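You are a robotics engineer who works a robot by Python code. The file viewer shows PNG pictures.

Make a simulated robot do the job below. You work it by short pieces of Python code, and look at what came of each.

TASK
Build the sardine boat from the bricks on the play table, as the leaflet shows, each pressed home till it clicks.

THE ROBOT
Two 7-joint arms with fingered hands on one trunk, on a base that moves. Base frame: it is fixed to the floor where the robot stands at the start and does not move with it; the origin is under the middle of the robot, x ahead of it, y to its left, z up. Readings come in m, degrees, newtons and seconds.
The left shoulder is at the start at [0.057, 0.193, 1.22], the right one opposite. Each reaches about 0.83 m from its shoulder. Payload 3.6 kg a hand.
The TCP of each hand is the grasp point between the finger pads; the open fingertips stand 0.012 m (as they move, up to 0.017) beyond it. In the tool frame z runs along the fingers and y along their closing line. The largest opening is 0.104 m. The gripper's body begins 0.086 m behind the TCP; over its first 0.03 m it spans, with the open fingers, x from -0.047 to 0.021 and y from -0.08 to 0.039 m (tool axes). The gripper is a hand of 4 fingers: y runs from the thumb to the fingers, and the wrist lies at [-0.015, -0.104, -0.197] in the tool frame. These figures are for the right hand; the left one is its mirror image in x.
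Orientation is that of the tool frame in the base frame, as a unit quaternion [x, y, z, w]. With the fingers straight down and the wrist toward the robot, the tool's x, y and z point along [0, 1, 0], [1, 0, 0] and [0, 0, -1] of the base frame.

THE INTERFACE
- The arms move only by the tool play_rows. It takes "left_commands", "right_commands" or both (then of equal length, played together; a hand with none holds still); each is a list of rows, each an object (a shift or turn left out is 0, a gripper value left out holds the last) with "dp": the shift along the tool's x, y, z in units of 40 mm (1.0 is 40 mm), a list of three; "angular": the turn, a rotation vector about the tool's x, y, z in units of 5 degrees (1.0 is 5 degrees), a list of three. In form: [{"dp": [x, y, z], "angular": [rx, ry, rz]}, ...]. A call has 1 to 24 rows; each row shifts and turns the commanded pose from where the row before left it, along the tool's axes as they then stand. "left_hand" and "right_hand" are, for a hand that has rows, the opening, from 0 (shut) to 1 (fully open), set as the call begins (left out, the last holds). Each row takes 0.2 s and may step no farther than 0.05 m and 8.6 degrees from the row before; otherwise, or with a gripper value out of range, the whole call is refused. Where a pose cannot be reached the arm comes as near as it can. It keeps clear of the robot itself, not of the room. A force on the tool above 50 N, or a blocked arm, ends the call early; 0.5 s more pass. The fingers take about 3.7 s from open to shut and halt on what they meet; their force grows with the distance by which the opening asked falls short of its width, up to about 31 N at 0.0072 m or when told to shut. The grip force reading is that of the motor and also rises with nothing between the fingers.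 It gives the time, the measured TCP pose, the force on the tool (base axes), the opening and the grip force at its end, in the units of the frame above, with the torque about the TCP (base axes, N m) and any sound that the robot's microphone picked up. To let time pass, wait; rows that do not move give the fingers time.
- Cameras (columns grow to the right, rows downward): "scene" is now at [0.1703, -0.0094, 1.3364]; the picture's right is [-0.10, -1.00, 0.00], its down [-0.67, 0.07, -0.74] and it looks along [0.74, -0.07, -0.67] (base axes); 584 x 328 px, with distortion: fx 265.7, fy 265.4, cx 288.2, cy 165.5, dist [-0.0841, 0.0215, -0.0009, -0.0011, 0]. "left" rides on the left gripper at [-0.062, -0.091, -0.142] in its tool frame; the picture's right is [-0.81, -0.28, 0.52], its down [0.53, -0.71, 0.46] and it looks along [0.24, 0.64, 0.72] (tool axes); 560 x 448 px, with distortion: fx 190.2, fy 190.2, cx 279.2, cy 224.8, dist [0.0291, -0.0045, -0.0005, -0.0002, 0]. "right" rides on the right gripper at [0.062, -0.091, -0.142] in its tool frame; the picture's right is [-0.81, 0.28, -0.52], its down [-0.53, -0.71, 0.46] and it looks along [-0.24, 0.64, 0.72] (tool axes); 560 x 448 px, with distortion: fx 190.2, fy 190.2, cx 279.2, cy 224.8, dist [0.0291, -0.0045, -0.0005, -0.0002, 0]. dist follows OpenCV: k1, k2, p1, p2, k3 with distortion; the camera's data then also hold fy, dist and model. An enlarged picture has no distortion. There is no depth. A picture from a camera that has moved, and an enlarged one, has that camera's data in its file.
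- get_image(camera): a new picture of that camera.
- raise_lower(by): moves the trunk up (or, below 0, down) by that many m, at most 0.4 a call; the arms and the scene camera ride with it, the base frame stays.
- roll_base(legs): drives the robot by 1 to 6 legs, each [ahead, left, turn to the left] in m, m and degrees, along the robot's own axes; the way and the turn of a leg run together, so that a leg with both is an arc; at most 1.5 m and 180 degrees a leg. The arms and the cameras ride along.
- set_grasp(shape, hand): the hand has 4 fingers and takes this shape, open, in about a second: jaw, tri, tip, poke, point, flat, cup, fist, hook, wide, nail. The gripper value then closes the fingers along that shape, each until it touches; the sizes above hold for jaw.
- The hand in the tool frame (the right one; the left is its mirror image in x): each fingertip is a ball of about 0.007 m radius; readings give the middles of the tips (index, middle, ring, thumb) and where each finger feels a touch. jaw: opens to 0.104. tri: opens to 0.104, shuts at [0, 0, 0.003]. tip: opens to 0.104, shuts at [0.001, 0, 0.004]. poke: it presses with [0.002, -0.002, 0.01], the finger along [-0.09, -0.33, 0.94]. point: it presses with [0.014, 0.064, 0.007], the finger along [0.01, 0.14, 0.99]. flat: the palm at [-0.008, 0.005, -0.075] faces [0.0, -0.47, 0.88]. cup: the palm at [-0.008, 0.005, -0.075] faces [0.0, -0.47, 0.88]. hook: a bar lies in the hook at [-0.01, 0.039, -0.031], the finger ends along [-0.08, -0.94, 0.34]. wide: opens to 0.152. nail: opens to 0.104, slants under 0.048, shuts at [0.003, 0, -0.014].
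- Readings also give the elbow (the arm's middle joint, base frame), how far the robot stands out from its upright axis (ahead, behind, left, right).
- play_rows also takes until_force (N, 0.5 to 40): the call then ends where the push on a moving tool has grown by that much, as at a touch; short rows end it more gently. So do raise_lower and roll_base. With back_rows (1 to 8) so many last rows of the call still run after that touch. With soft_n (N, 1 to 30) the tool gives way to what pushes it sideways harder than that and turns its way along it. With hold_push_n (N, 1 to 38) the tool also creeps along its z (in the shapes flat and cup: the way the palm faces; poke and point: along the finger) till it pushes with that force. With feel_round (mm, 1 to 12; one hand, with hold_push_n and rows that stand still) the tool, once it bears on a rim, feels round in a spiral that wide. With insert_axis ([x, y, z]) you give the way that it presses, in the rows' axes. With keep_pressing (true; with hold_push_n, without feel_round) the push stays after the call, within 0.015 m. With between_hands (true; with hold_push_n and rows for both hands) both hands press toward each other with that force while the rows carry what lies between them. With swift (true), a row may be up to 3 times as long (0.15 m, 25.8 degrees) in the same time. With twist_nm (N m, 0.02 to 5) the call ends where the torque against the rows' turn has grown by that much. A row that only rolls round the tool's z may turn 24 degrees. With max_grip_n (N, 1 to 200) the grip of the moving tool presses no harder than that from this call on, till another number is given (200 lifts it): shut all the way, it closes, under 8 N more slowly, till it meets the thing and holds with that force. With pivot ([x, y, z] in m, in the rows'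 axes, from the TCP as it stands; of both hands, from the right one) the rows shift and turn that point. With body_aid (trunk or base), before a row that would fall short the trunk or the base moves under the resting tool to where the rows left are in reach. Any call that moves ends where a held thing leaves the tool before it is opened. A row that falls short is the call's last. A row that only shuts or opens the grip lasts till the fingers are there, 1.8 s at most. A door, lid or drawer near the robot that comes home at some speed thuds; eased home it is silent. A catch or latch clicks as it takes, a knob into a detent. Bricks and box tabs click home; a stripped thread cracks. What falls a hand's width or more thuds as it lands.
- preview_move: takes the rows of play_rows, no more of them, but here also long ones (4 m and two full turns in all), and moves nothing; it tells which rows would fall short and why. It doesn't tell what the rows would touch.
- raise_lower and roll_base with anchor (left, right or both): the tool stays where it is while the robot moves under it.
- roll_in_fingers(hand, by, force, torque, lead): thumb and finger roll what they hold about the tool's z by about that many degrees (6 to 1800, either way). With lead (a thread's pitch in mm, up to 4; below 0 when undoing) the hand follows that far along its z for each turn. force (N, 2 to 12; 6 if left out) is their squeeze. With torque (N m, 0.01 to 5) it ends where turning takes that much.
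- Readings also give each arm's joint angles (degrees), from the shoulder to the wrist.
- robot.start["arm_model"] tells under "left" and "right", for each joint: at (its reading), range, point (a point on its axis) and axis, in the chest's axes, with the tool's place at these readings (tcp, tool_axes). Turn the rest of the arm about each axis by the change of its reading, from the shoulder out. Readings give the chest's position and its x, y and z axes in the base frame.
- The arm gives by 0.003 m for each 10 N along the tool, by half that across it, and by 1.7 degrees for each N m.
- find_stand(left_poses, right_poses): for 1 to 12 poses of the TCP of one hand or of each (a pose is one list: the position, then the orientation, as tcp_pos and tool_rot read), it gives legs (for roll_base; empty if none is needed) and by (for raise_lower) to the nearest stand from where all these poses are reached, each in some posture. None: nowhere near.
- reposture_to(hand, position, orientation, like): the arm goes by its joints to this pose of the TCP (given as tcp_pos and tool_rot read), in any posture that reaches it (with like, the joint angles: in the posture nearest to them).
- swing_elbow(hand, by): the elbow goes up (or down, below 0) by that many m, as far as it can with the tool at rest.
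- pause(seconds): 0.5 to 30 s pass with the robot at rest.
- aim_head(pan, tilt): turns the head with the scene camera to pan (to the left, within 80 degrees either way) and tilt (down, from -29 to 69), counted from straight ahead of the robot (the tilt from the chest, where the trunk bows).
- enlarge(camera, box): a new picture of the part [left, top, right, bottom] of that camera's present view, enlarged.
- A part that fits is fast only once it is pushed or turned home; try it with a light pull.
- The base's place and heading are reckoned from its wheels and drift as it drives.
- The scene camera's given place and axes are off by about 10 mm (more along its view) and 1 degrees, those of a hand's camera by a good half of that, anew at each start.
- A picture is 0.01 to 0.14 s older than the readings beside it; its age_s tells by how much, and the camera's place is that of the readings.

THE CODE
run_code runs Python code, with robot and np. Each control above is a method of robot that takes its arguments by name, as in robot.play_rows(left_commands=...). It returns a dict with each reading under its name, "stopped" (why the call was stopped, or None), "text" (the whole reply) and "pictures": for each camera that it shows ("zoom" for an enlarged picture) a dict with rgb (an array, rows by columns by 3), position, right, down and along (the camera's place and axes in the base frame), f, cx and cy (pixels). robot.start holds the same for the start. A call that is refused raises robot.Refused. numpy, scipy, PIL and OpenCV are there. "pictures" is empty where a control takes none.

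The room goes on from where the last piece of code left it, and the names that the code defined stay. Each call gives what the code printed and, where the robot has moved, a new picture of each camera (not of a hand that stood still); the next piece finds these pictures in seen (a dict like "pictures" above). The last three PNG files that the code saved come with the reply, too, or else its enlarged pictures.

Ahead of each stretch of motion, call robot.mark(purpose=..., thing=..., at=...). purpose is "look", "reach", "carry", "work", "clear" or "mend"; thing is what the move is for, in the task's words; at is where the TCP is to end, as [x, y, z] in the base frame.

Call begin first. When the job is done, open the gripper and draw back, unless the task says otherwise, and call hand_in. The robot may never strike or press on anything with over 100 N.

Request:
begin()

```text
The code runs in /workdir/runs/start0.
time_s: 0.0
left_tcp_pos: [0.3874, 0.1628, 0.9245]
left_tool_rot: [0.708, 0.706, 0.0, 0.0]
left_wrist_force: [-0.3, -1.3, -0.6]
left_wrist_torque: [0.01, -0.01, 0.01]
left_opening: 0.1038
left_grip_force: 0.0
left_shape: jaw
left_fingertips: [[-0.0061, 0.0578, 0.0034], [0.0113, 0.0585, 0.0038], [0.0284, 0.0599, 0.0008], [-0.0002, -0.0592, 0.0023]]
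left_joint angles: [27.4, 23.4, -15.0, 143.1, 10.8, -104.4, 28.4]
left_elbow: [0.1049, 0.3093, 0.9336]
right_tcp_pos: [0.4005, -0.1303, 0.9053]
right_tool_rot: [0.707, 0.707, 0.0, 0.0]
right_wrist_force: [0.4, 0.7, -0.4]
right_wrist_torque: [0.01, 0.0, -0.02]
right_opening: 0.1036
right_grip_force: 0.0
right_shape: jaw
right_fingertips: [[0.0063, 0.0579, 0.0033], [-0.0113, 0.0586, 0.0037], [-0.0281, 0.0595, -0.0004], [0.0003, -0.0591, 0.0023]]
right_joint angles: [25.6, 9.7, -16.3, 138.3, -1.6, -102.4, 18.5]
right_elbow: [0.0958, -0.2369, 0.9158]
trunk travel left (down, up): [-0.449, 0.087]
robot x, y, heading: [-0.0022, -0.0009, 0.0]
stands out: [0.476, 0.26, 0.377, 0.297]
chest position: [0.0401, -0.0003, 1.228]
chest axes: [[0.9185, 0.0, -0.3954], [0.0, 1.0, 0.0], [0.3954, 0.0, 0.9185]]
head pan, tilt: [-5.7, 42.2]
at 0 s; pictures: scene, right, left
```

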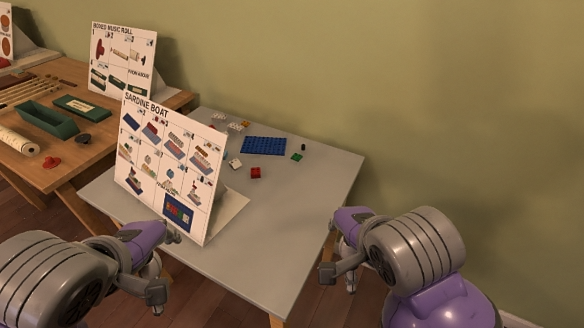

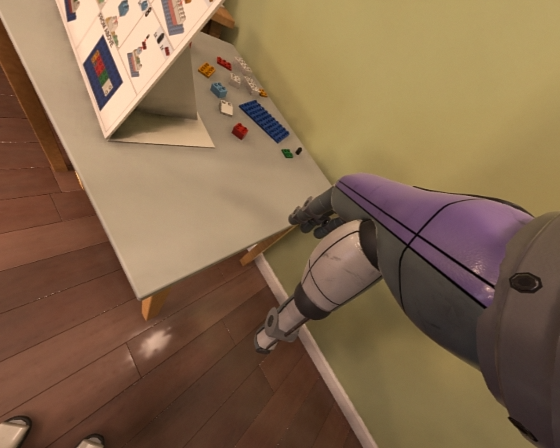

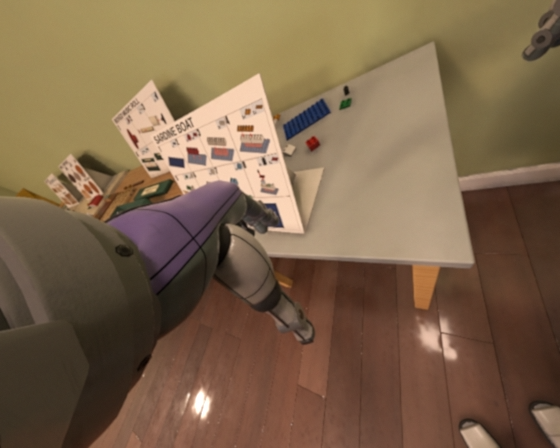

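```python
from PIL import Image
import json
print({k:v for k,v in robot.start.items() if k not in('pictures','text')})
r=robot.enlarge(camera='scene',box=[105,85,245,250])
z=r['pictures']['zoom'];print(z['rgb'].shape,{k:v for k,v in z.items() if k!='rgb'})
Image.fromarray(z['rgb']).save('a.png')
r=robot.enlarge(camera='scene',box=[205,100,325,190])
z=r['pictures']['zoom'];print(z['rgb'].shape,{k:v for k,v in z.items() if k!='rgb'})
Image.fromarray(z['rgb']).save('b.png')
r=robot.enlarge(camera='right',box=[185,45,315,165])
z=r['pictures']['zoom'];print(z['rgb'].shape,{k:v for k,v in z.items() if k!='rgb'})
Image.fromarray(z['rgb']).save('c.png')
```

```text
{'stopped': None, 'time_s': 0.0, 'left_tcp_pos': [0.3874, 0.1628, 0.9245], 'left_tool_rot': [0.708, 0.706, 0.0, 0.0], 'left_wrist_force': [-0.3, -1.3, -0.6], 'left_wrist_torque': [0.01, -0.01, 0.01], 'left_opening': 0.1038, 'left_grip_force': 0.0, 'left_shape': 'jaw', 'left_fingertips': [[-0.0061, 0.0578, 0.0034], [0.0113, 0.0585, 0.0038], [0.0284, 0.0599, 0.0008], [-0.0002, -0.0592, 0.0023]], 'left_joint angles': [27.4, 23.4, -15.0, 143.1, 10.8, -104.4, 28.4], 'left_elbow': [0.1049, 0.3093, 0.9336], 'right_tcp_pos': [0.4005, -0.1303, 0.9053], 'right_tool_rot': [0.707, 0.707, 0.0, 0.0], 'right_wrist_force': [0.4, 0.7, -0.4], 'right_wrist_torque': [0.01, 0.0, -0.02], 'right_opening': 0.1036, 'right_grip_force': 0.0, 'right_shape': 'jaw', 'right_fingertips': [[0.0063, 0.0579, 0.0033], [-0.0113, 0.0586, 0.0037], [-0.0281, 0.0595, -0.0004], [0.0003, -0.0591, 0.0023]], 'right_joint angles': [25.6, 9.7, -16.3, 138.3, -1.6, -102.4, 18.5], 'right_elbow': [0.0958, -0.2369, 0.9158], 'trunk travel left (down, up)': [-0.449, 0.087], 'robot x, y, heading': [-0.0022, -0.0009, 0.0], 'stands out': [0.476, 0.26, 0.377, 0.297], 'chest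 position': [0.0401, -0.0003, 1.228], 'chest axes': [[0.9185, 0.0, -0.3954], [0.0, 1.0, 0.0], [0.3954, 0.0, 0.9185]], 'head pan, tilt': [-5.7, 42.2], 'arm_model': {'left': {'at': [27.35, 23.43, -14.99, 143.13, 10.81, -104.43, 28.38], 'range': [[-66.0, 170.0], [-23.0, 147.0], [-147.0, 147.0], [2.0, 144.0], [-164.0, 164.0], [-115.0, 115.0], [-172.0, 172.0]], 'point': [[0.02, 0.1246, 0.0], [0.02, 0.1926, 0.0], [0.0595, 0.2298, -0.0763], [0.1779, 0.3097, -0.244], [0.2254, 0.2687, -0.1704], [0.2657, 0.1786, -0.0013], [0.3135, 0.1786, -0.0286]], 'axis': [[0.0, -1.0, 0.0], [0.8882, 0.0, 0.4595], [-0.4216, -0.3976, 0.815], [-0.0532, -0.8864, -0.4599], [-0.2058, 0.4604, -0.8635], [-0.2356, -0.8798, -0.413], [-0.8685, -0.0001, 0.4956]], 'slides': [False, False, False, False, False, False, False], 'tcp': [0.4396, 0.1636, -0.1412], 'tool_axes': [[-0.0001, 1.0, 0.0001], [0.9185, 0.0, 0.3954], [0.3954, 0.0001, -0.9185]]}, 'right': {'at': [25.56, 9.69, -16.3, 138.29, -1.59, -102.41, 18.5], 'range': [[-66.0, 170.0], [-23.0, 147.0], [-147.0, 147.0], [2.0, 144.0], [-164.0, 164.0], [-115.0, 115.0], [-172.0, 172.0]], 'point': [[0.02, -0.1246, 0.0], [0.02, -0.1926, 0.0], [0.0598, -0.2084, -0.0832], [0.1785, -0.2371, -0.2666], [0.2312, -0.2058, -0.1918], [0.2845, -0.1451, -0.0134], [0.3323, -0.1451, -0.0407]], 'axis': [[0.0, -1.0, 0.0], [-0.9022, 0.0, -0.4314], [0.4252, -0.1684, -0.8893], [0.1834, -0.9461, 0.2668], [0.2723, 0.3097, 0.911], [0.1572, -0.9484, 0.2755], [0.8686, 0.0, -0.4956]], 'slides': [False, False, False, False, False, False, False], 'tcp': [0.4584, -0.1301, -0.1533], 'tool_axes': [[0.0001, 1.0, 0.0001], [0.9185, -0.0001, 0.3954], [0.3954, 0.0001, -0.9185]]}}}
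(327, 584, 3) {'position': array([ 0.1703, -0.0094,  1.3364]), 'right': array([-0.0989, -0.9951,  0.    ]), 'down': array([-0.6689,  0.0664, -0.7404]), 'along': array([ 0.7368, -0.0732, -0.6722]), 'f': 504.3, 'cx': 514.5, 'cy': 159.1, 'age_s': 0.04}
(327, 584, 3) {'position': array([ 0.1703, -0.0094,  1.3364]), 'right': array([-0.0989, -0.9951,  0.    ]), 'down': array([-0.6689,  0.0664, -0.7404]), 'along': array([ 0.7368, -0.0732, -0.6722]), 'f': 954.9, 'cx': 376.6, 'cy': 238.3, 'age_s': 0.04}
(445, 560, 3) {'position': array([ 0.31  , -0.0669,  1.0467]), 'right': array([ 0.2753, -0.8107,  0.5167]), 'down': array([-0.7127, -0.5328, -0.4562]), 'along': array([ 0.6451, -0.2427, -0.7245]), 'f': 727.1, 'cx': 390.1, 'cy': 671.7, 'age_s': 0.037}
at 0 s; pictures: a.png, b.png, c.png
```

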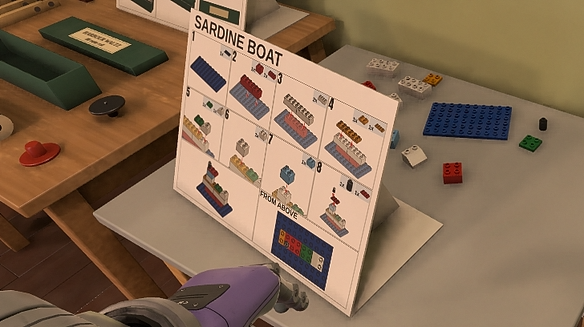

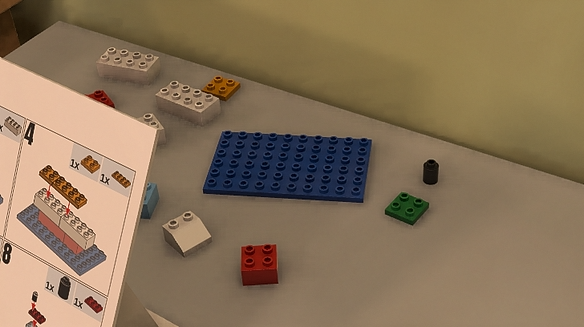

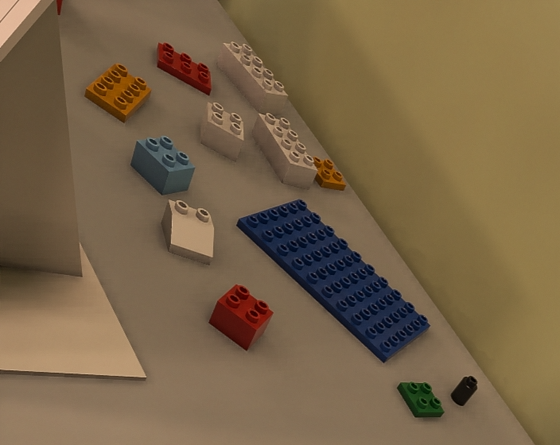

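```python
def zoom(cam,box,fn=None,scale=1):
    r=robot.enlarge(camera=cam,box=[float(b) for b in box])
    z=r['pictures']['zoom']
    if fn:
        im=Image.fromarray(z['rgb'])
        if scale!=1: im=im.resize((int(im.width*scale),int(im.height*scale)),Image.LANCZOS)
        im.save(fn)
    return z
z=zoom('scene',[110,100,190,145],'a.png',2);print(z['f'])
z=zoom('scene',[155,120,235,175],'b.png',2);print(z['f'])
z=zoom('scene',[100,130,190,180],'c.png',2);print(z['f'])
```

```text
1809.0
1547.4
1610.4
at 0 s; pictures: a.png, b.png, c.png
```

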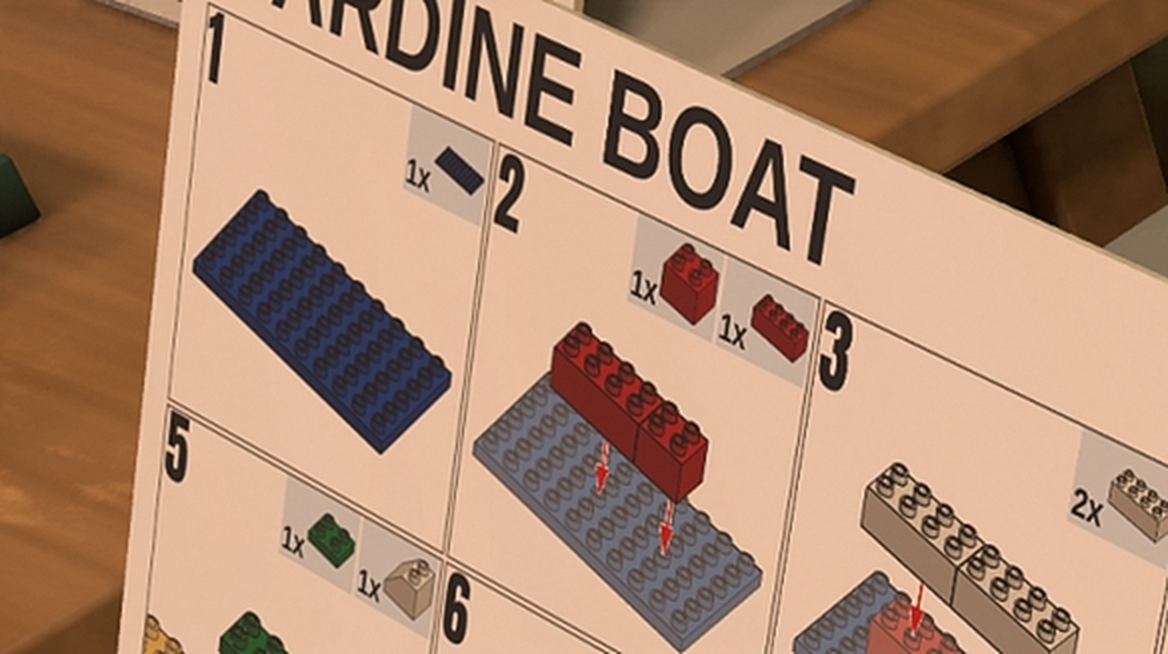

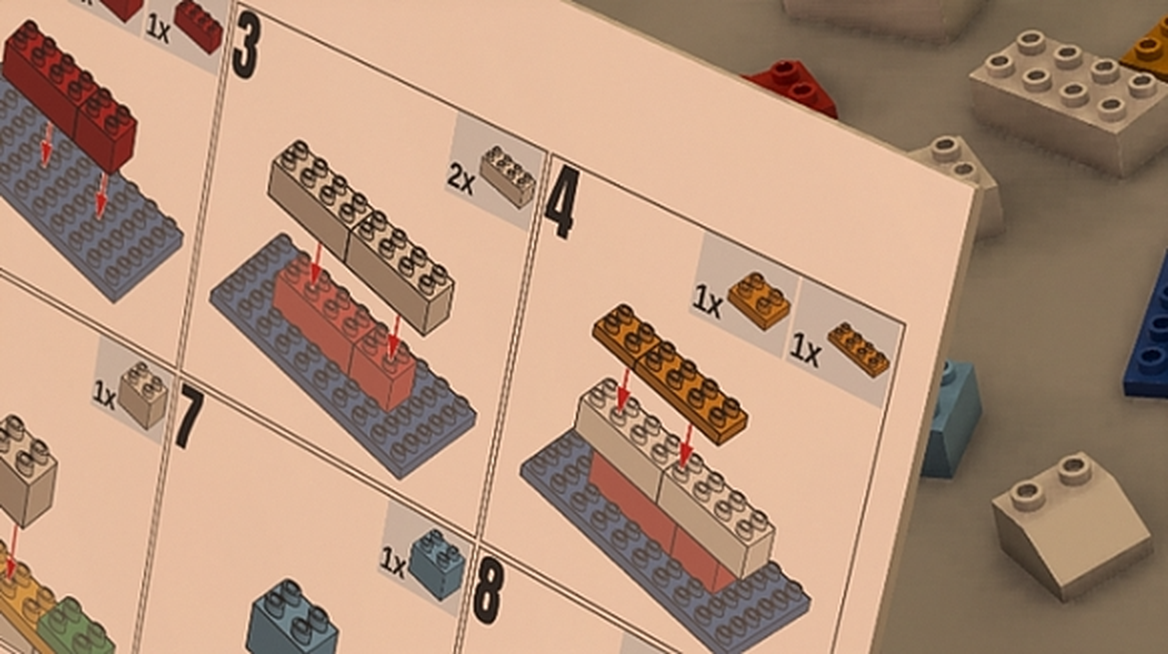

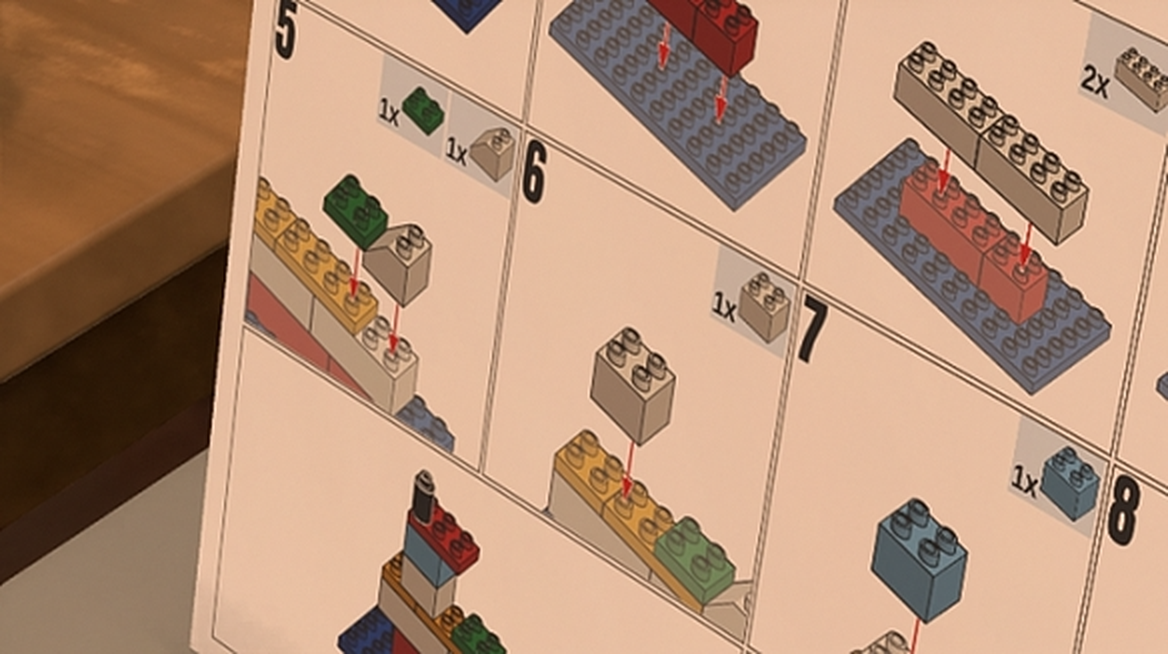

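```python
z=zoom('scene',[145,160,235,210],'a.png',2);print(z['f'])
z=zoom('scene',[135,190,225,240],'b.png',2);print(z['f'])
z=zoom('scene',[95,160,185,210],'c.png',2);print(z['f'])
```

```text
1661.4
1639.4
1598.5
at 0 s; pictures: a.png, b.png, c.png
```

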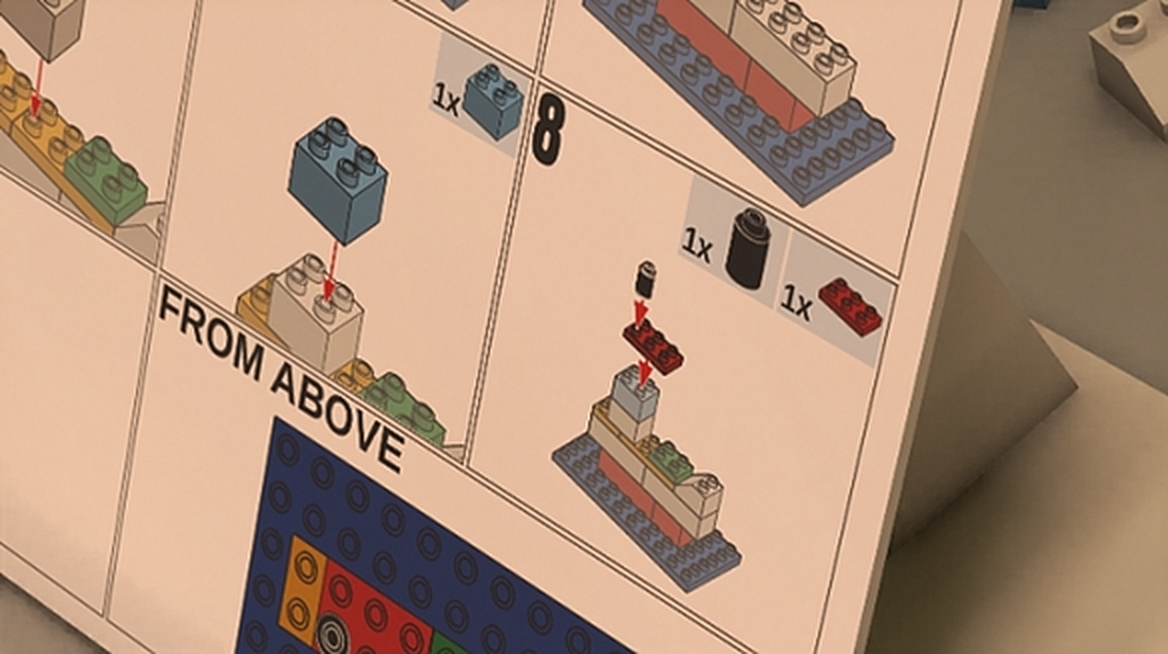

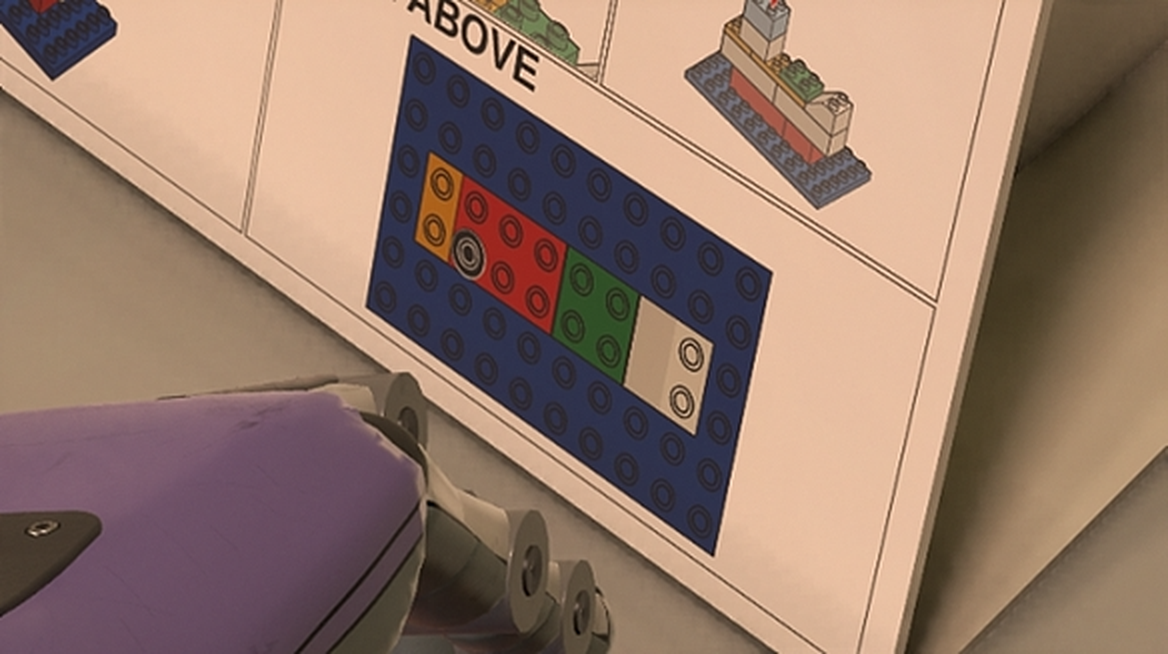

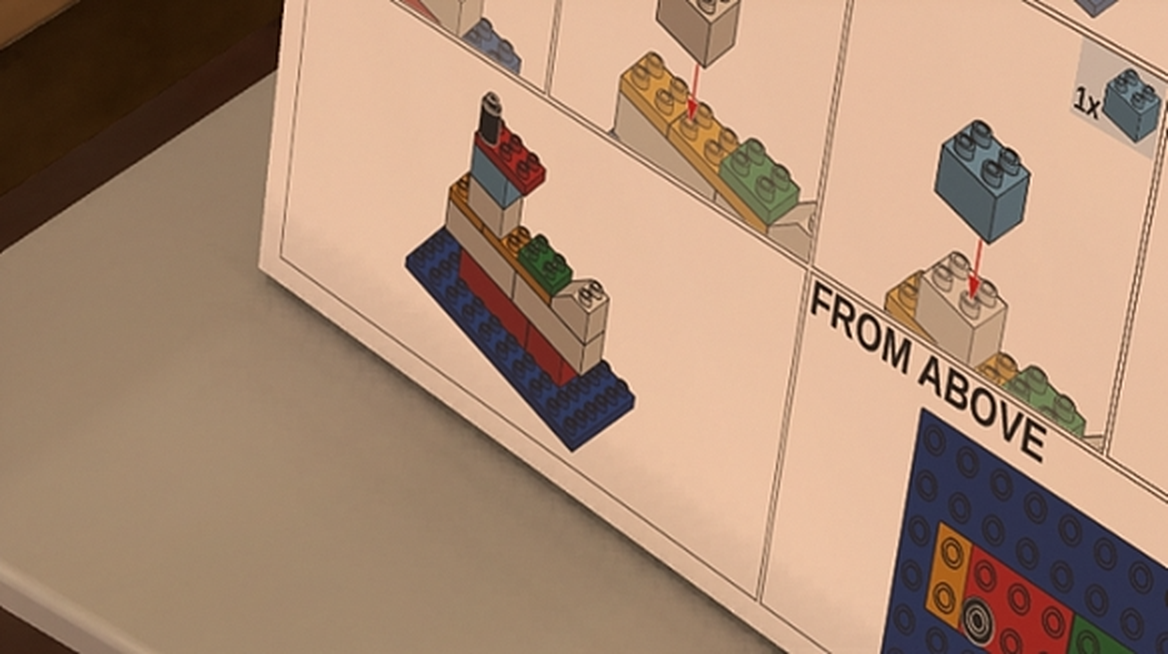

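```python
import cv2
from scipy.spatial.transform import Rotation as Rot
def ray(p,u,v):
    if 'dist' in p and p.get('dist') is not None:
        K=np.array([[p['f'],0,p['cx']],[0,p.get('fy',p['f']),p['cy']],[0,0,1]])
        x,y=cv2.undistortPoints(np.array([[[u,v]]],float),K,np.array(p['dist'],float)).ravel()
    else:
        x,y=(u-p['cx'])/p['f'],(v-p['cy'])/p['f']
    d=np.array(p['right'])*x+np.array(p['down'])*y+np.array(p['along'])
    return np.array(p['position'],float),d/np.linalg.norm(d)
def onz(p,u,v,z):
    o,d=ray(p,u,v);return o+d*(z-o[2])/d[2]
def proj(p,P):
    P=np.atleast_2d(np.array(P,float));Q=P-np.array(p['position'])
    c=np.stack([Q@np.array(p['right']),Q@np.array(p['down']),Q@np.array(p['along'])],1)
    if 'dist' in p and p.get('dist') is not None:
        K=np.array([[p['f'],0,p['cx']],[0,p.get('fy',p['f']),p['cy']],[0,0,1]])
        return cv2.projectPoints(c,np.zeros(3),np.zeros(3),K,np.array(p['dist'],float))[0].reshape(-1,2)
    return np.stack([p['cx']+p['f']*c[:,0]/c[:,2],p['cy']+p['f']*c[:,1]/c[:,2]],1)
def tri(*obs):
    A=np.zeros((3,3));b=np.zeros(3);rs=[ray(*o) for o in obs]
    for o,d in rs:
        M=np.eye(3)-np.outer(d,d);A+=M;b+=M@o
    P=np.linalg.solve(A,b)
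    return P,[round(float(np.linalg.norm(np.cross(P-o,d))),4) for o,d in rs]
S0=robot.start['pictures']
print({k:v for k,v in S0['scene'].items() if k!='rgb'})
sc,ri,le=S0['scene'],S0['right'],S0['left']
print('table near corner',tri((sc,284,317),(ri,138,297),(le,473,262)))
print('table far right',tri((sc,365,156),(le,433,42)))
print('stand corner',tri((sc,250,199),(ri,214,147),(le,323,168)))
print('leaflet bottom right',tri((sc,202,246),(ri,106,138),(le,303,233)))
print('leaflet top right',tri((sc,227,135),(le,259,74)))
print('red',tri((sc,255,172),(ri,240,130),(le,312,143)))
print('green',tri((sc,297,157),(ri,287,153),(le,345,104)))
print('plate c',tri((sc,284,155),(ri,279,142),(le,330,113)))
print('plate c2',tri((sc,240,152),(ri,239,106),(le,287,140)))
```

```text
{'position': array([ 0.1703, -0.0094,  1.3364]), 'right': array([-0.0989, -0.9951,  0.    ]), 'down': array([-0.6689,  0.0664, -0.7404]), 'along': array([ 0.7368, -0.0732, -0.6722]), 'f': 265.7, 'cx': 288.2, 'cy': 165.5, 'fy': 265.4, 'dist': array([-0.0841,  0.0215, -0.0009, -0.0011,  0.    ]), 'model': 'radial', 'age_s': 0.04}
table near corner (array([ 0.36074092, -0.02316301,  0.71021515]), [0.0058, 0.0054, 0.0013])
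table far right (array([ 0.89687058, -0.37781196,  0.68712399]), [0.0072, 0.0072])
stand corner (array([0.71562549, 0.05263342, 0.70130966]), [0.0061, 0.0007, 0.0066])
leaflet bottom right (array([0.55664157, 0.17814703, 0.71058693]), [0.0051, 0.0005, 0.0046])
leaflet top right (array([0.68882594, 0.07888758, 0.96969585]), [0.0052, 0.0052])
red (array([0.82350739, 0.03451061, 0.7144023 ]), [0.0059, 0.002, 0.0077])
green (array([ 0.90197085, -0.116399  ,  0.70234339]), [0.0045, 0.0033, 0.0077])
plate c (array([ 0.92173032, -0.07228482,  0.7006728 ]), [0.0048, 0.0068, 0.0097])
plate c2 (array([0.94878588, 0.09013067, 0.70249186]), [0.0072, 0.0023, 0.0094])
at 0 s; pictures: none, as the robot has not moved
```

```python
def topmap(p,z,x0,x1,y0,y1,res):
    # image: up = +x, left = +y
    xs=np.arange(x1,x0,-res);ys=np.arange(y1,y0,-res)
    X,Y=np.meshgrid(xs,ys,indexing='ij')
    P=np.stack([X.ravel(),Y.ravel(),np.full(X.size,z)],1)
    uv=proj(p,P).reshape(X.shape+(2,)).astype(np.float32)
    im=cv2.remap(p['rgb'],uv[...,0],uv[...,1],cv2.INTER_CUBIC)
    front=((P-p['position'])@p['along']).reshape(X.shape)>0.05
    im[~front]=0
    return im
def grid(im,x0,x1,y0,y1,res,step):
    im=im.copy()
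    for x in np.arange(np.ceil(x0/step)*step,x1,step):
        r=int(round((x1-x)/res));ov=im.copy();cv2.line(ov,(0,r),(im.shape[1],r),(0,255,255),1);im=cv2.addWeighted(ov,.35,im,.65,0);cv2.putText(im,'%.2f'%x,(2,r-2),0,0.4,(255,255,255),1)
    for y in np.arange(np.ceil(y0/step)*step,y1,step):
        c=int(round((y1-y)/res));ov=im.copy();cv2.line(ov,(c,0),(c,im.shape[0]),(0,255,255),1);im=cv2.addWeighted(ov,.35,im,.65,0);cv2.putText(im,'%.2f'%y,(c+2,12),0,0.4,(255,255,255),1)
    return im
ext=(0.2,1.6,-0.7,0.9,0.0016)
Image.fromarray(grid(topmap(sc,0.70,*ext),*ext,0.1)).save('a.png')
# leaflet plane
BR=onz(sc,202,246,0.70);BL=onz(sc,114,181,0.70)
print(BR,BL,np.linalg.norm(BR-BL))
e1=(BR-BL)/np.linalg.norm(BR-BL)
o,d=ray(sc,227,135); t=((BR-o)@e1)/(d@e1); TR=o+t*d; print(TR)
TR=tri((sc,227,135),(le,259,74))[0]
e2=TR-BR; e2-=e1*(e2@e1); Hh=np.linalg.norm(e2); e2/=Hh
W=np.linalg.norm(BR-BL);res=0.00028
us=np.arange(-0.01,W+0.01,res);vs=np.arange(Hh+0.01,-0.01,-res)
U,V=np.meshgrid(us,vs);P=BL+U.reshape(-1,1)*e1+V.reshape(-1,1)*e2
acc=np.zeros(U.shape+(3,));wt=np.zeros(U.shape)
for bx in [[110,85,200,135],[150,110,240,160],[100,125,190,175],[140,150,230,200],[95,160,185,210],[135,195,225,248]]:
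    z=zoom('scene',bx)
    uv=proj(z,P).reshape(U.shape+(2,)).astype(np.float32)
    im=cv2.remap(z['rgb'],uv[...,0],uv[...,1],cv2.INTER_CUBIC)
    h,w=z['rgb'].shape[:2]
    m=np.clip(np.minimum(np.minimum(uv[...,0]-3,w-3-uv[...,0]),np.minimum(uv[...,1]-3,h-3-uv[...,1])),0,30)
    acc+=im*m[...,None];wt+=m
leaf=(acc/np.maximum(wt,1e-6)[...,None]).astype(np.uint8)
Image.fromarray(leaf).save('b.png');print(leaf.shape)
```

```text
[0.56818986 0.18504606 0.7       ] [0.84741077 0.52736281 0.7       ] 0.4417522843463077
[0.69233949 0.08377969 0.97039414]
(1193, 1650, 3)
at 0 s; pictures: a.png, b.png
```

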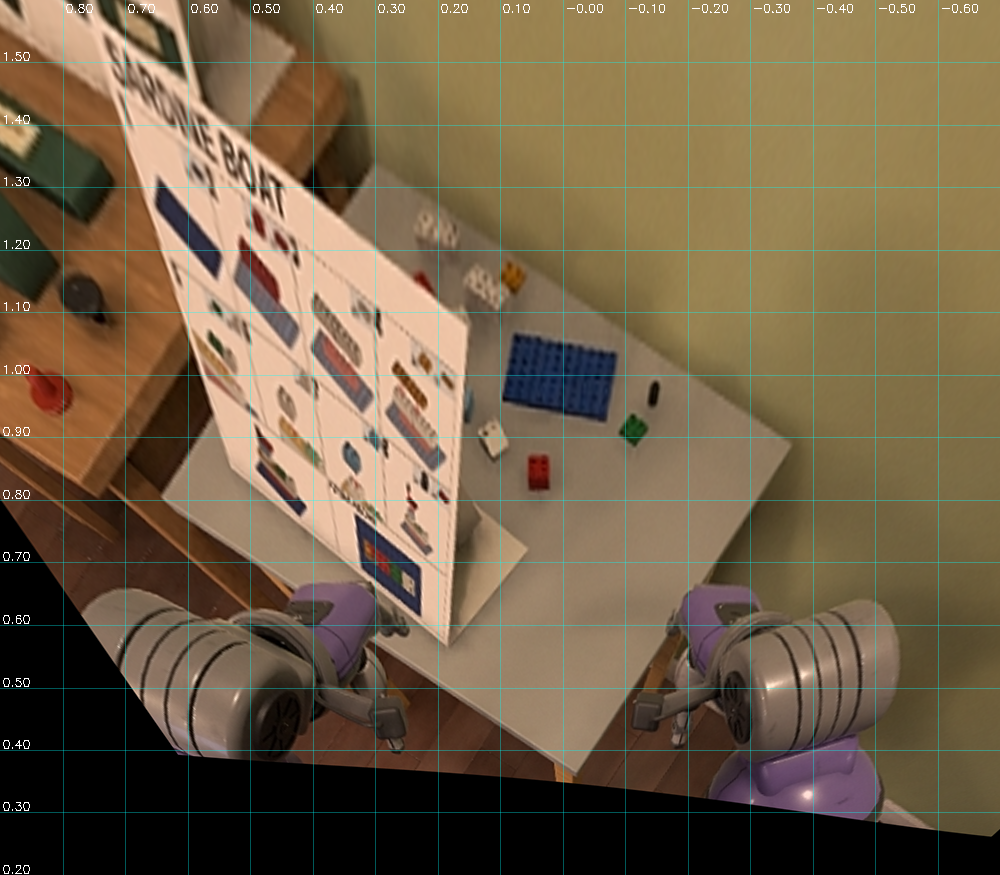

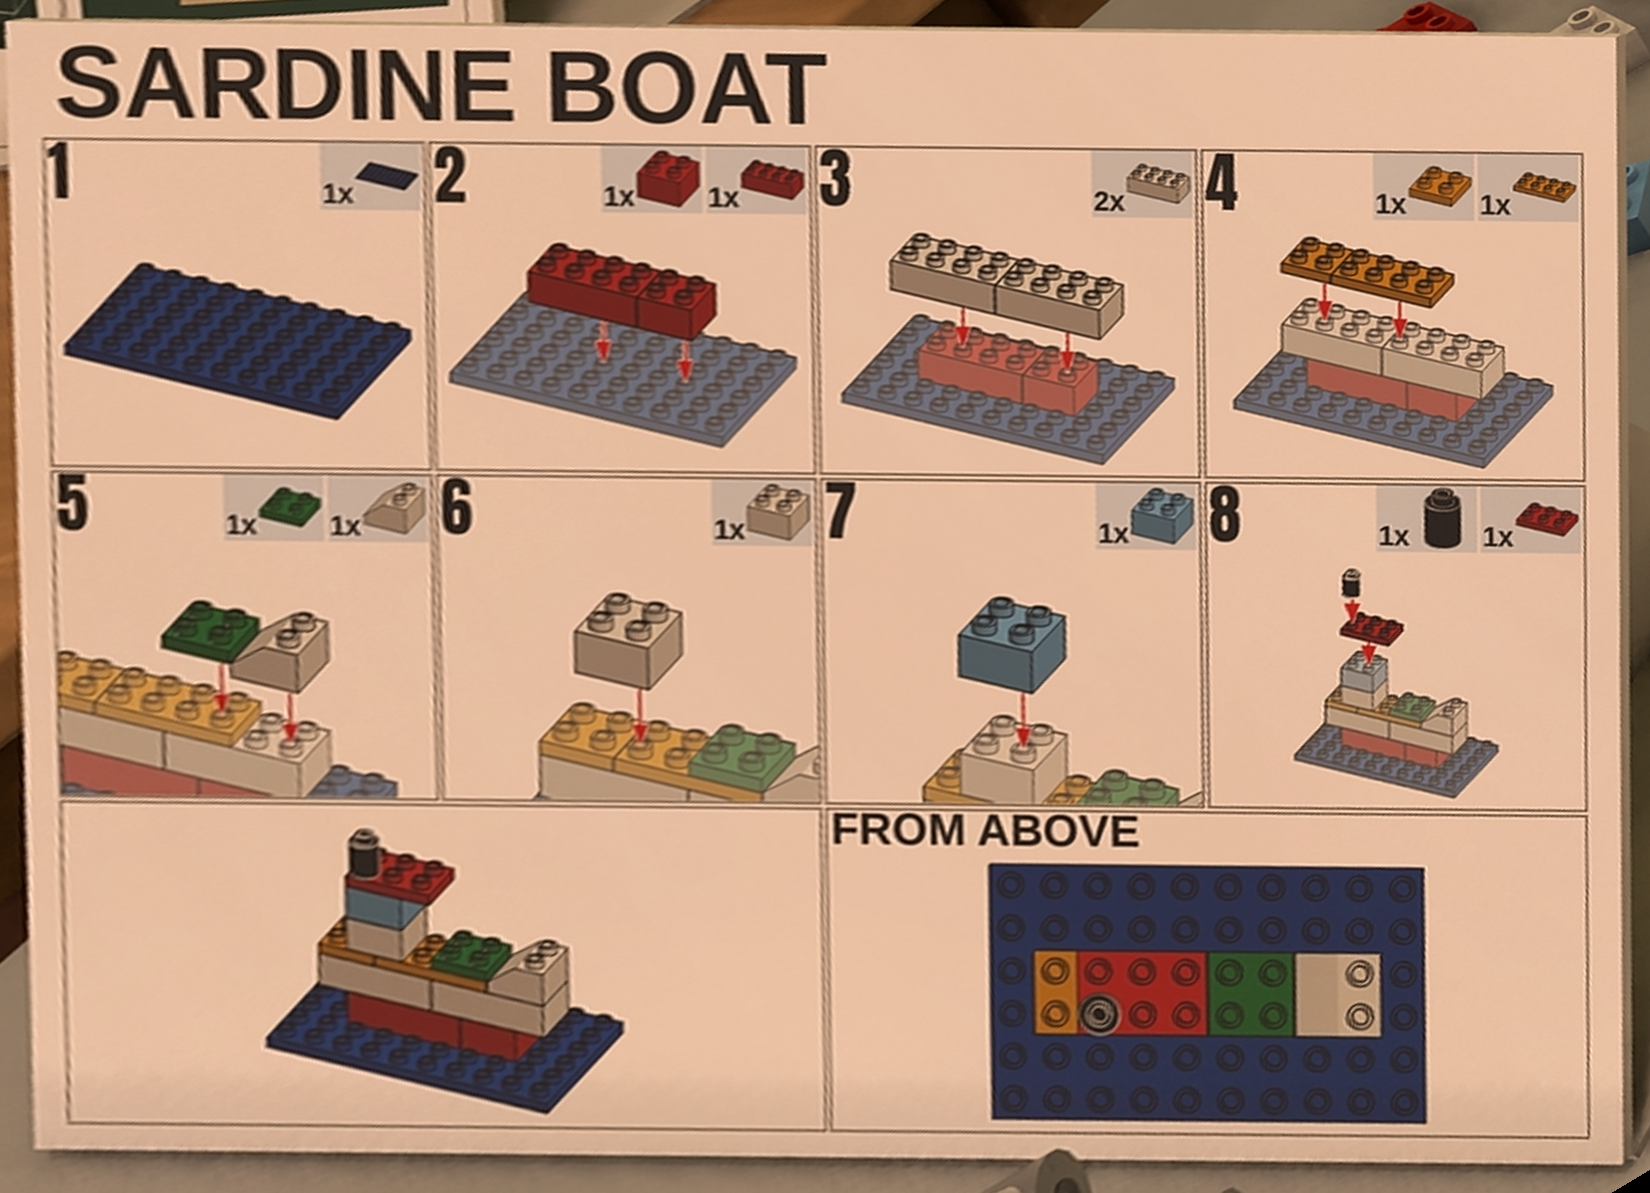

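```python
C0=onz(sc,284,317,0.70);C1=onz(sc,365,156,0.70);C3=onz(sc,76,191,0.70);C2=onz(sc,199,106,0.70)
print(C0,C1,C2,C3)
ea=(C3-C0)+(C2-C1);ea/=np.linalg.norm(ea);eb=np.array([ea[1],-ea[0],0]);print(ea,eb,np.degrees(np.arctan2(ea[1],ea[0])))
def ab(P):
    P=np.array(P,float);P=np.r_[P,0.7] if len(P)==2 else P
    return np.round([(P-C0)@ea,(P-C0)@eb,P[2]],3)
for c in (C1,C2,C3):print(ab(c))
for u,v in [(256,262),(300,350),(352,445)]: print('wall R',ab(onz(ri,u,v,0)))
for u,v in [(465,191),(558,180)]: print('wall L',ab(onz(le,u,v,0)))
print('feet',onz(ri,25,418,0.03),onz(ri,97,436,0.03),onz(le,465,420,0.03),onz(le,535,404,0.03))
print('leg',ab(onz(ri,146,318,0)),ab(onz(le,422,308,0)),ab(onz(ri,243,264,0)),ab(onz(ri,62,170,0)))
zoom('right',[0,220,300,448],'a.png',2);zoom('left',[280,180,560,448],'b.png',2);zoom('right',[150,0,270,100],'c.png',2)
```

```text
[ 0.36893522 -0.01998792  0.7       ] [ 0.8919821  -0.36975697  0.7       ] [1.33406103 0.30583296 0.7       ] [0.81040271 0.64364401 0.7       ]
[0.55069458 0.83470682 0.        ] [ 0.83470682 -0.55069458  0.        ] 56.585323113135445
[-0.004  0.629  0.7  ]
[0.803 0.626 0.7  ]
[0.797 0.003 0.7  ]
wall R [-0.008  0.611  0.   ]
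wall R [-0.559  0.572  0.   ]
wall R [-1.056  0.562  0.   ]
wall L [-0.165  0.589  0.   ]
wall L [-0.43   0.592  0.   ]
feet [0.08724242 0.08611726 0.03      ] [ 0.0868345  -0.10638049  0.03      ] [0.09582871 0.10593545 0.03      ] [ 0.09164793 -0.08295793  0.03      ]
leg [0.017 0.026 0.   ] [0.036 0.021 0.   ] [0.02  0.527 0.   ] [ 0.794 -0.017  0.   ]
at 0 s; pictures: a.png, b.png, c.png
```

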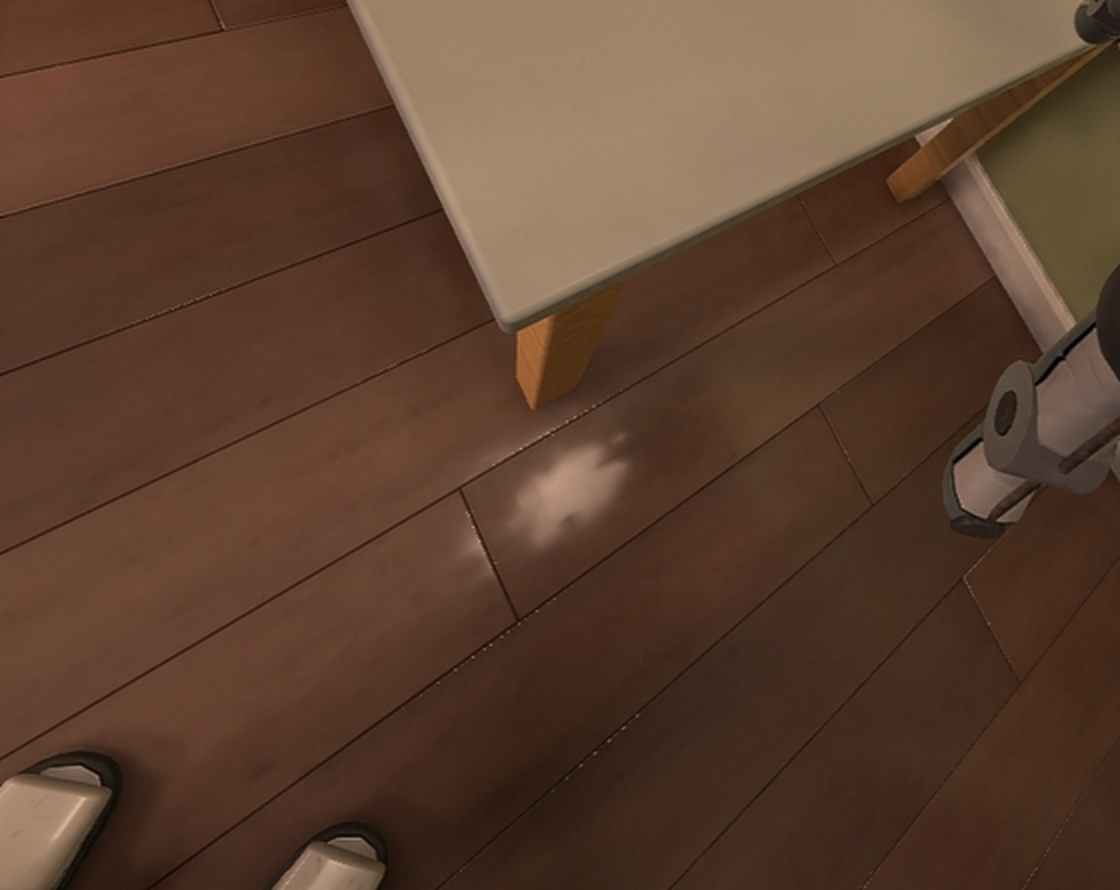

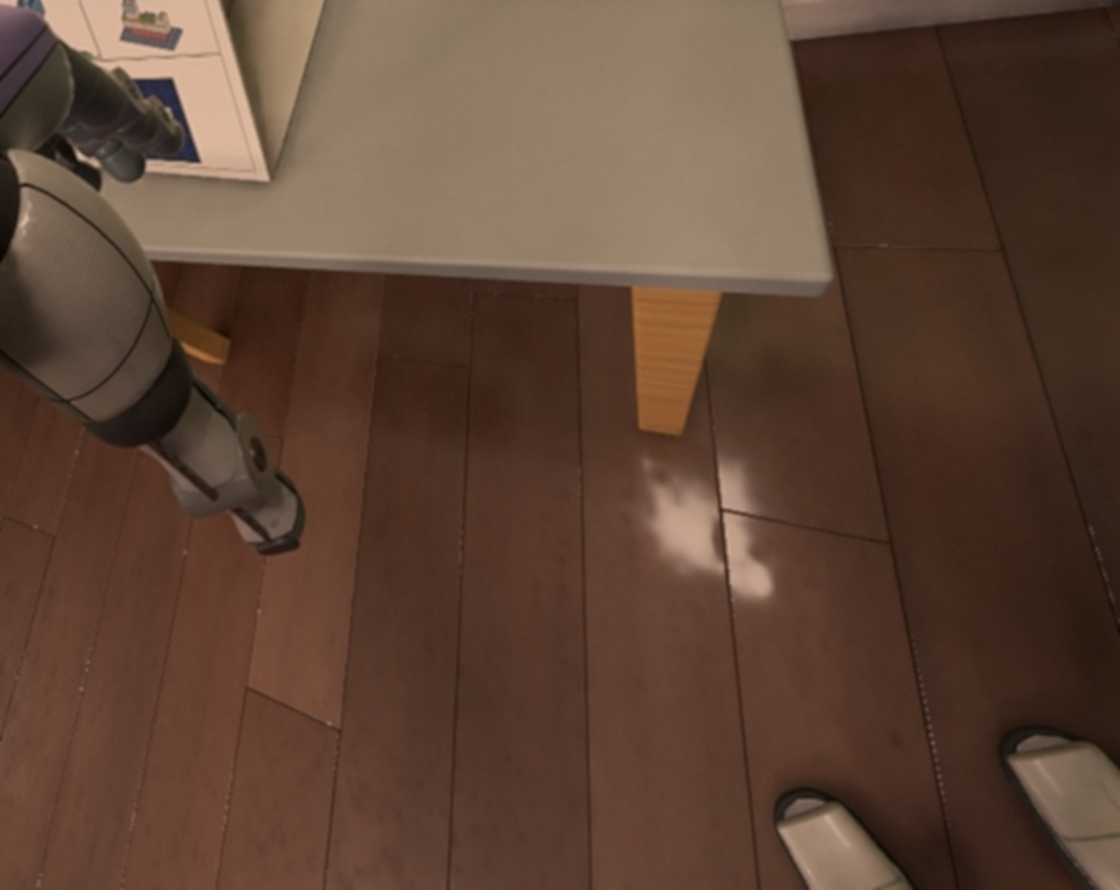

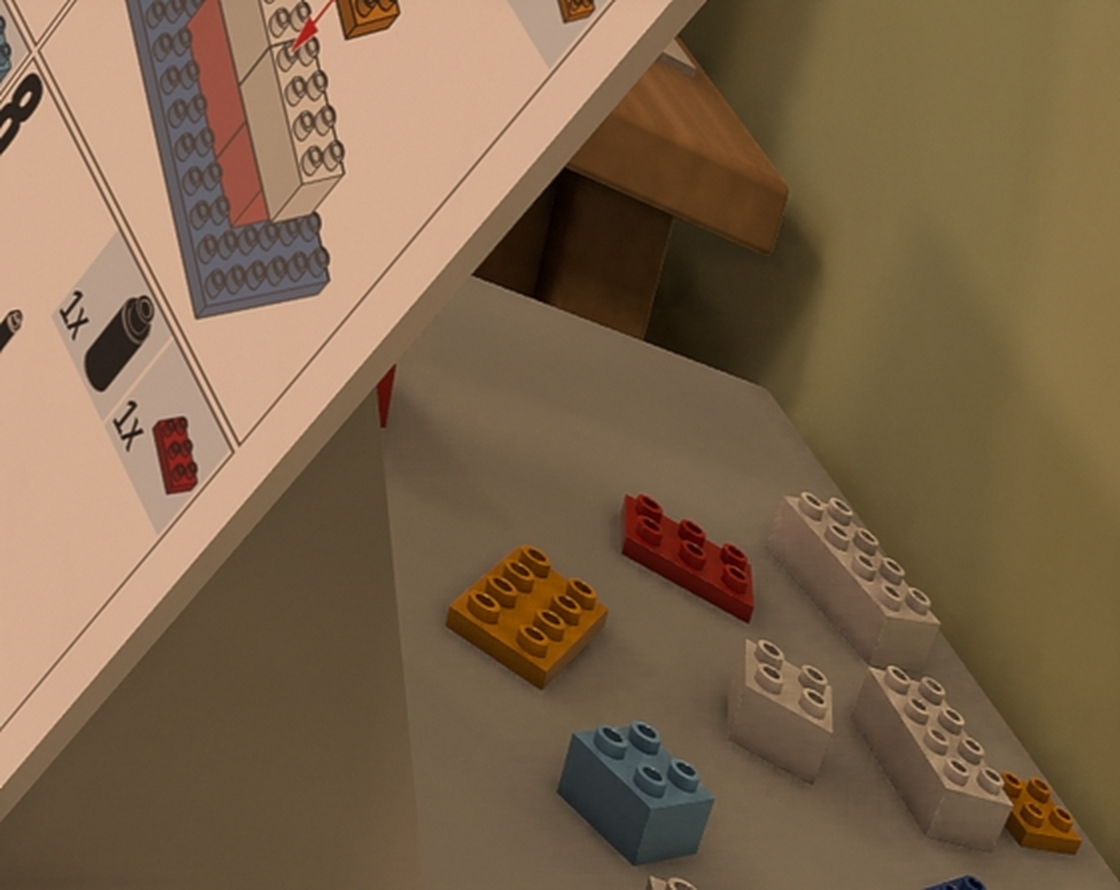

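```python
zc=zoom('right',[150,0,270,100])
for n,(u,v) in dict(red24=(385,428),or24=(525,620),red23=(688,565),w24a=(850,610),w22=(780,735),w24b=(930,780),or22=(1035,825),blue=(635,810),corner=(768,385),wall2=(1110,860)).items():
    print(n,ab(onz(zc,u/2,v/2,0.71)))
def Rdown(yaw):
    c,s=np.cos(np.radians(yaw)),np.sin(np.radians(yaw))
    return Rot.from_matrix(np.array([[-s,c,0],[c,s,0],[0,0,-1]]).T)
print(Rdown(0).as_quat())
for x in (0.6,0.7,0.75,0.8,0.85,0.9,1.0):
    r=robot.find_stand(right_poses=[[x,-0.19,0.72]+list(Rdown(0).as_quat())])
    print(x,r.get('text') if isinstance(r,dict) else r)
def prev(hand,P,R,cur):
    p0=np.array(cur[hand+'_tcp_pos']);R0=Rot.from_quat(cur[hand+'_tool_rot'])
    row=dict(dp=list(R0.inv().apply(np.array(P)-p0)/0.04),angular=list(np.degrees((R0.inv()*R).as_rotvec())/5))
    return robot.preview_move(**{hand+'_commands':[row]})['text']
for x in (0.65,0.7,0.75,0.8,0.85,0.9):
    print(x,prev('right',[x,-0.19,0.72],Rdown(0),robot.start))
```

```text
red24 [0.634 0.369 0.71 ]
or24 [0.543 0.375 0.71 ]
red23 [0.605 0.474 0.71 ]
w24a [0.606 0.552 0.71 ]
w22 [0.511 0.461 0.71 ]
w24b [0.504 0.529 0.71 ]
or22 [0.489 0.576 0.71 ]
blue [0.453 0.369 0.71 ]
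corner [0.765 0.604 0.71 ]
wall2 [0.476 0.61  0.71 ]
[0.70710678 0.70710678 0.         0.        ]
0.6 legs: []
by: -0.1
0.7 legs: [[0.075, 0.0, 0.0]]
by: -0.1
0.75 legs: [[0.075, 0.0, 0.0]]
by: -0.2
0.8 legs: [[0.075, 0.0, 0.0]]
by: -0.4
0.85 legs: [[0.15, 0.15, 0.0]]
by: -0.4
0.9 legs: [[0.3, -0.3, 0.0]]
by: -0.3
1.0 legs: [[0.45, 0.3, 0.0]]
by: -0.2
0.65 every row is in reach
right fingertips at the last pose, as now bent (base frame): [[0.707, -0.184, 0.717], [0.708, -0.201, 0.716], [0.708, -0.218, 0.72], [0.59, -0.19, 0.718]]
0.7 right hand would fall short: row 1 (row 1: the arm is stretched; short by 0.014 m and 0.0 degrees; the last pose is in reach with the trunk moved by -0.1 m; with body_aid the robot looks for a place from which the rows are in reach)
right fingertips at the last pose, as now bent (base frame): [[0.757, -0.184, 0.717], [0.758, -0.201, 0.716], [0.758, -0.218, 0.72], [0.64, -0.19, 0.718]]
0.75 right hand would fall short: row 1 (row 1: the arm is stretched; short by 0.058 m and 0.0 degrees; the last pose is in reach with the trunk moved by -0.2 m; with body_aid the robot looks for a place from which the rows are in reach)
right fingertips at the last pose, as now bent (base frame): [[0.807, -0.184, 0.717], [0.808, -0.201, 0.716], [0.808, -0.218, 0.72], [0.69, -0.19, 0.718]]
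0.8 right hand would fall short: row 1 (row 1: the arm is stretched; short by 0.105 m and 0.0 degrees; the last pose is in reach with the trunk moved by -0.35 m; with body_aid the robot looks for a place from which the rows are in reach)
right fingertips at the last pose, as now bent (base frame): [[0.857, -0.184, 0.717], [0.858, -0.201, 0.716], [0.858, -0.218, 0.72], [0.74, -0.19, 0.718]]
0.85 right hand would fall short: row 1 (row 1: the arm is stretched; short by 0.152 m and 0.0 degrees; the last pose is in reach with the trunk moved by -0.4 m; with body_aid the robot looks for a place from which the rows are in reach)
right fingertips at the last pose, as now bent (base frame): [[0.907, -0.184, 0.717], [0.908, -0.201, 0.716], [0.908, -0.218, 0.72], [0.79, -0.19, 0.718]]
0.9 right hand would fall short: row 1 (row 1: the arm is stretched; short by 0.196 m and 0.0 degrees; no clear posture reaches the last pose from here; it does with the base 0.2 m ahead and 0.0 to the left and the trunk moved by -0.15; with body_aid the robot looks for a place from which the rows are in reach)
right fingertips at the last pose, as now bent (base frame): [[0.957, -0.184, 0.717], [0.958, -0.201, 0.716], [0.958, -0.218, 0.72], [0.84, -0.19, 0.718]]
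at 0 s; pictures: scene, 020_zoom.png
```

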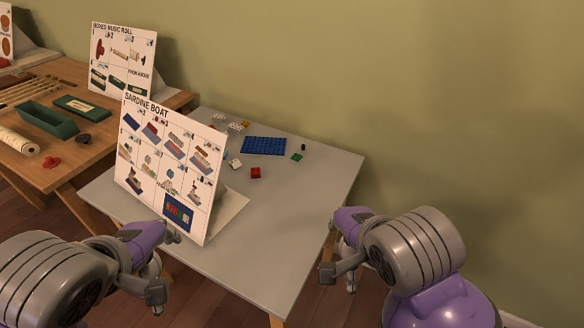

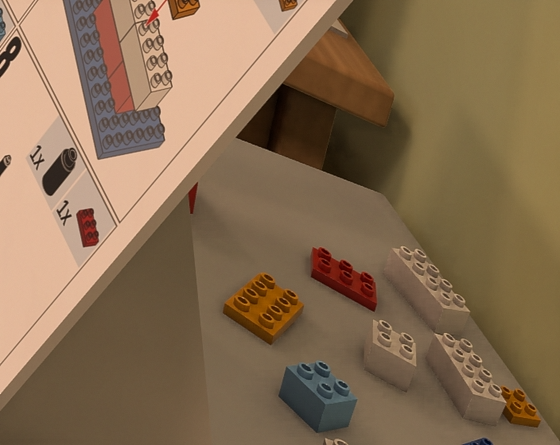

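```python
def show(r,keys=None):
    for k,v in r.items():
        if k in('pictures','text','arm_model'):continue
        if keys is None or any(s in k for s in keys):print(k,v)
robot.mark(purpose='reach',thing='bricks on the play table',at=[0.733,-0.103,0.905])
cur=robot.roll_base(legs=[[0.19,-0.535,56.6]])
show(cur)
```

```text
stopped None
time_s 5.2
left_tcp_pos [0.4686, 0.0623, 0.925]
left_tool_rot [0.291, 0.957, 0.0, 0.0]
left_wrist_force [0.7, -1.0, -0.7]
left_wrist_torque [-0.01, -0.04, 0.01]
left_opening 0.1038
left_grip_force 0.0
left_shape jaw
left_fingertips [[-0.0061, 0.0578, 0.0034], [0.0113, 0.0585, 0.0038], [0.0284, 0.0599, 0.0008], [-0.0002, -0.0592, 0.0023]]
left_joint angles [27.4, 23.4, -15.0, 143.1, 10.8, -104.4, 28.4]
left_elbow [0.1905, -0.0905, 0.9318]
right_tcp_pos [0.7212, -0.0905, 0.9053]
right_tool_rot [0.29, 0.957, -0.001, 0.001]
right_wrist_force [-0.6, 0.5, 1.2]
right_wrist_torque [0.02, -0.01, 0.0]
right_opening 0.1036
right_grip_force 0.0
right_shape jaw
right_fingertips [[0.0063, 0.0579, 0.0033], [-0.0113, 0.0586, 0.0037], [-0.0281, 0.0595, -0.0004], [0.0003, -0.0591, 0.0023]]
right_joint angles [25.6, 9.7, -16.3, 138.3, -1.6, -102.4, 18.5]
right_elbow [0.6379, -0.4005, 0.9109]
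trunk travel left (down, up) [-0.449, 0.087]
robot x, y, heading [0.3887, -0.3475, 55.9]
stands out [0.476, 0.26, 0.377, 0.297]
chest position [0.411, -0.3188, 1.228]
chest axes [[0.511, 0.7632, -0.3954], [-0.831, 0.5562, -0.0004], [0.2196, 0.3288, 0.9185]]
head pan, tilt [-5.7, 42.2]
cut short leg 1
at 5 s; pictures: scene, right, left
```

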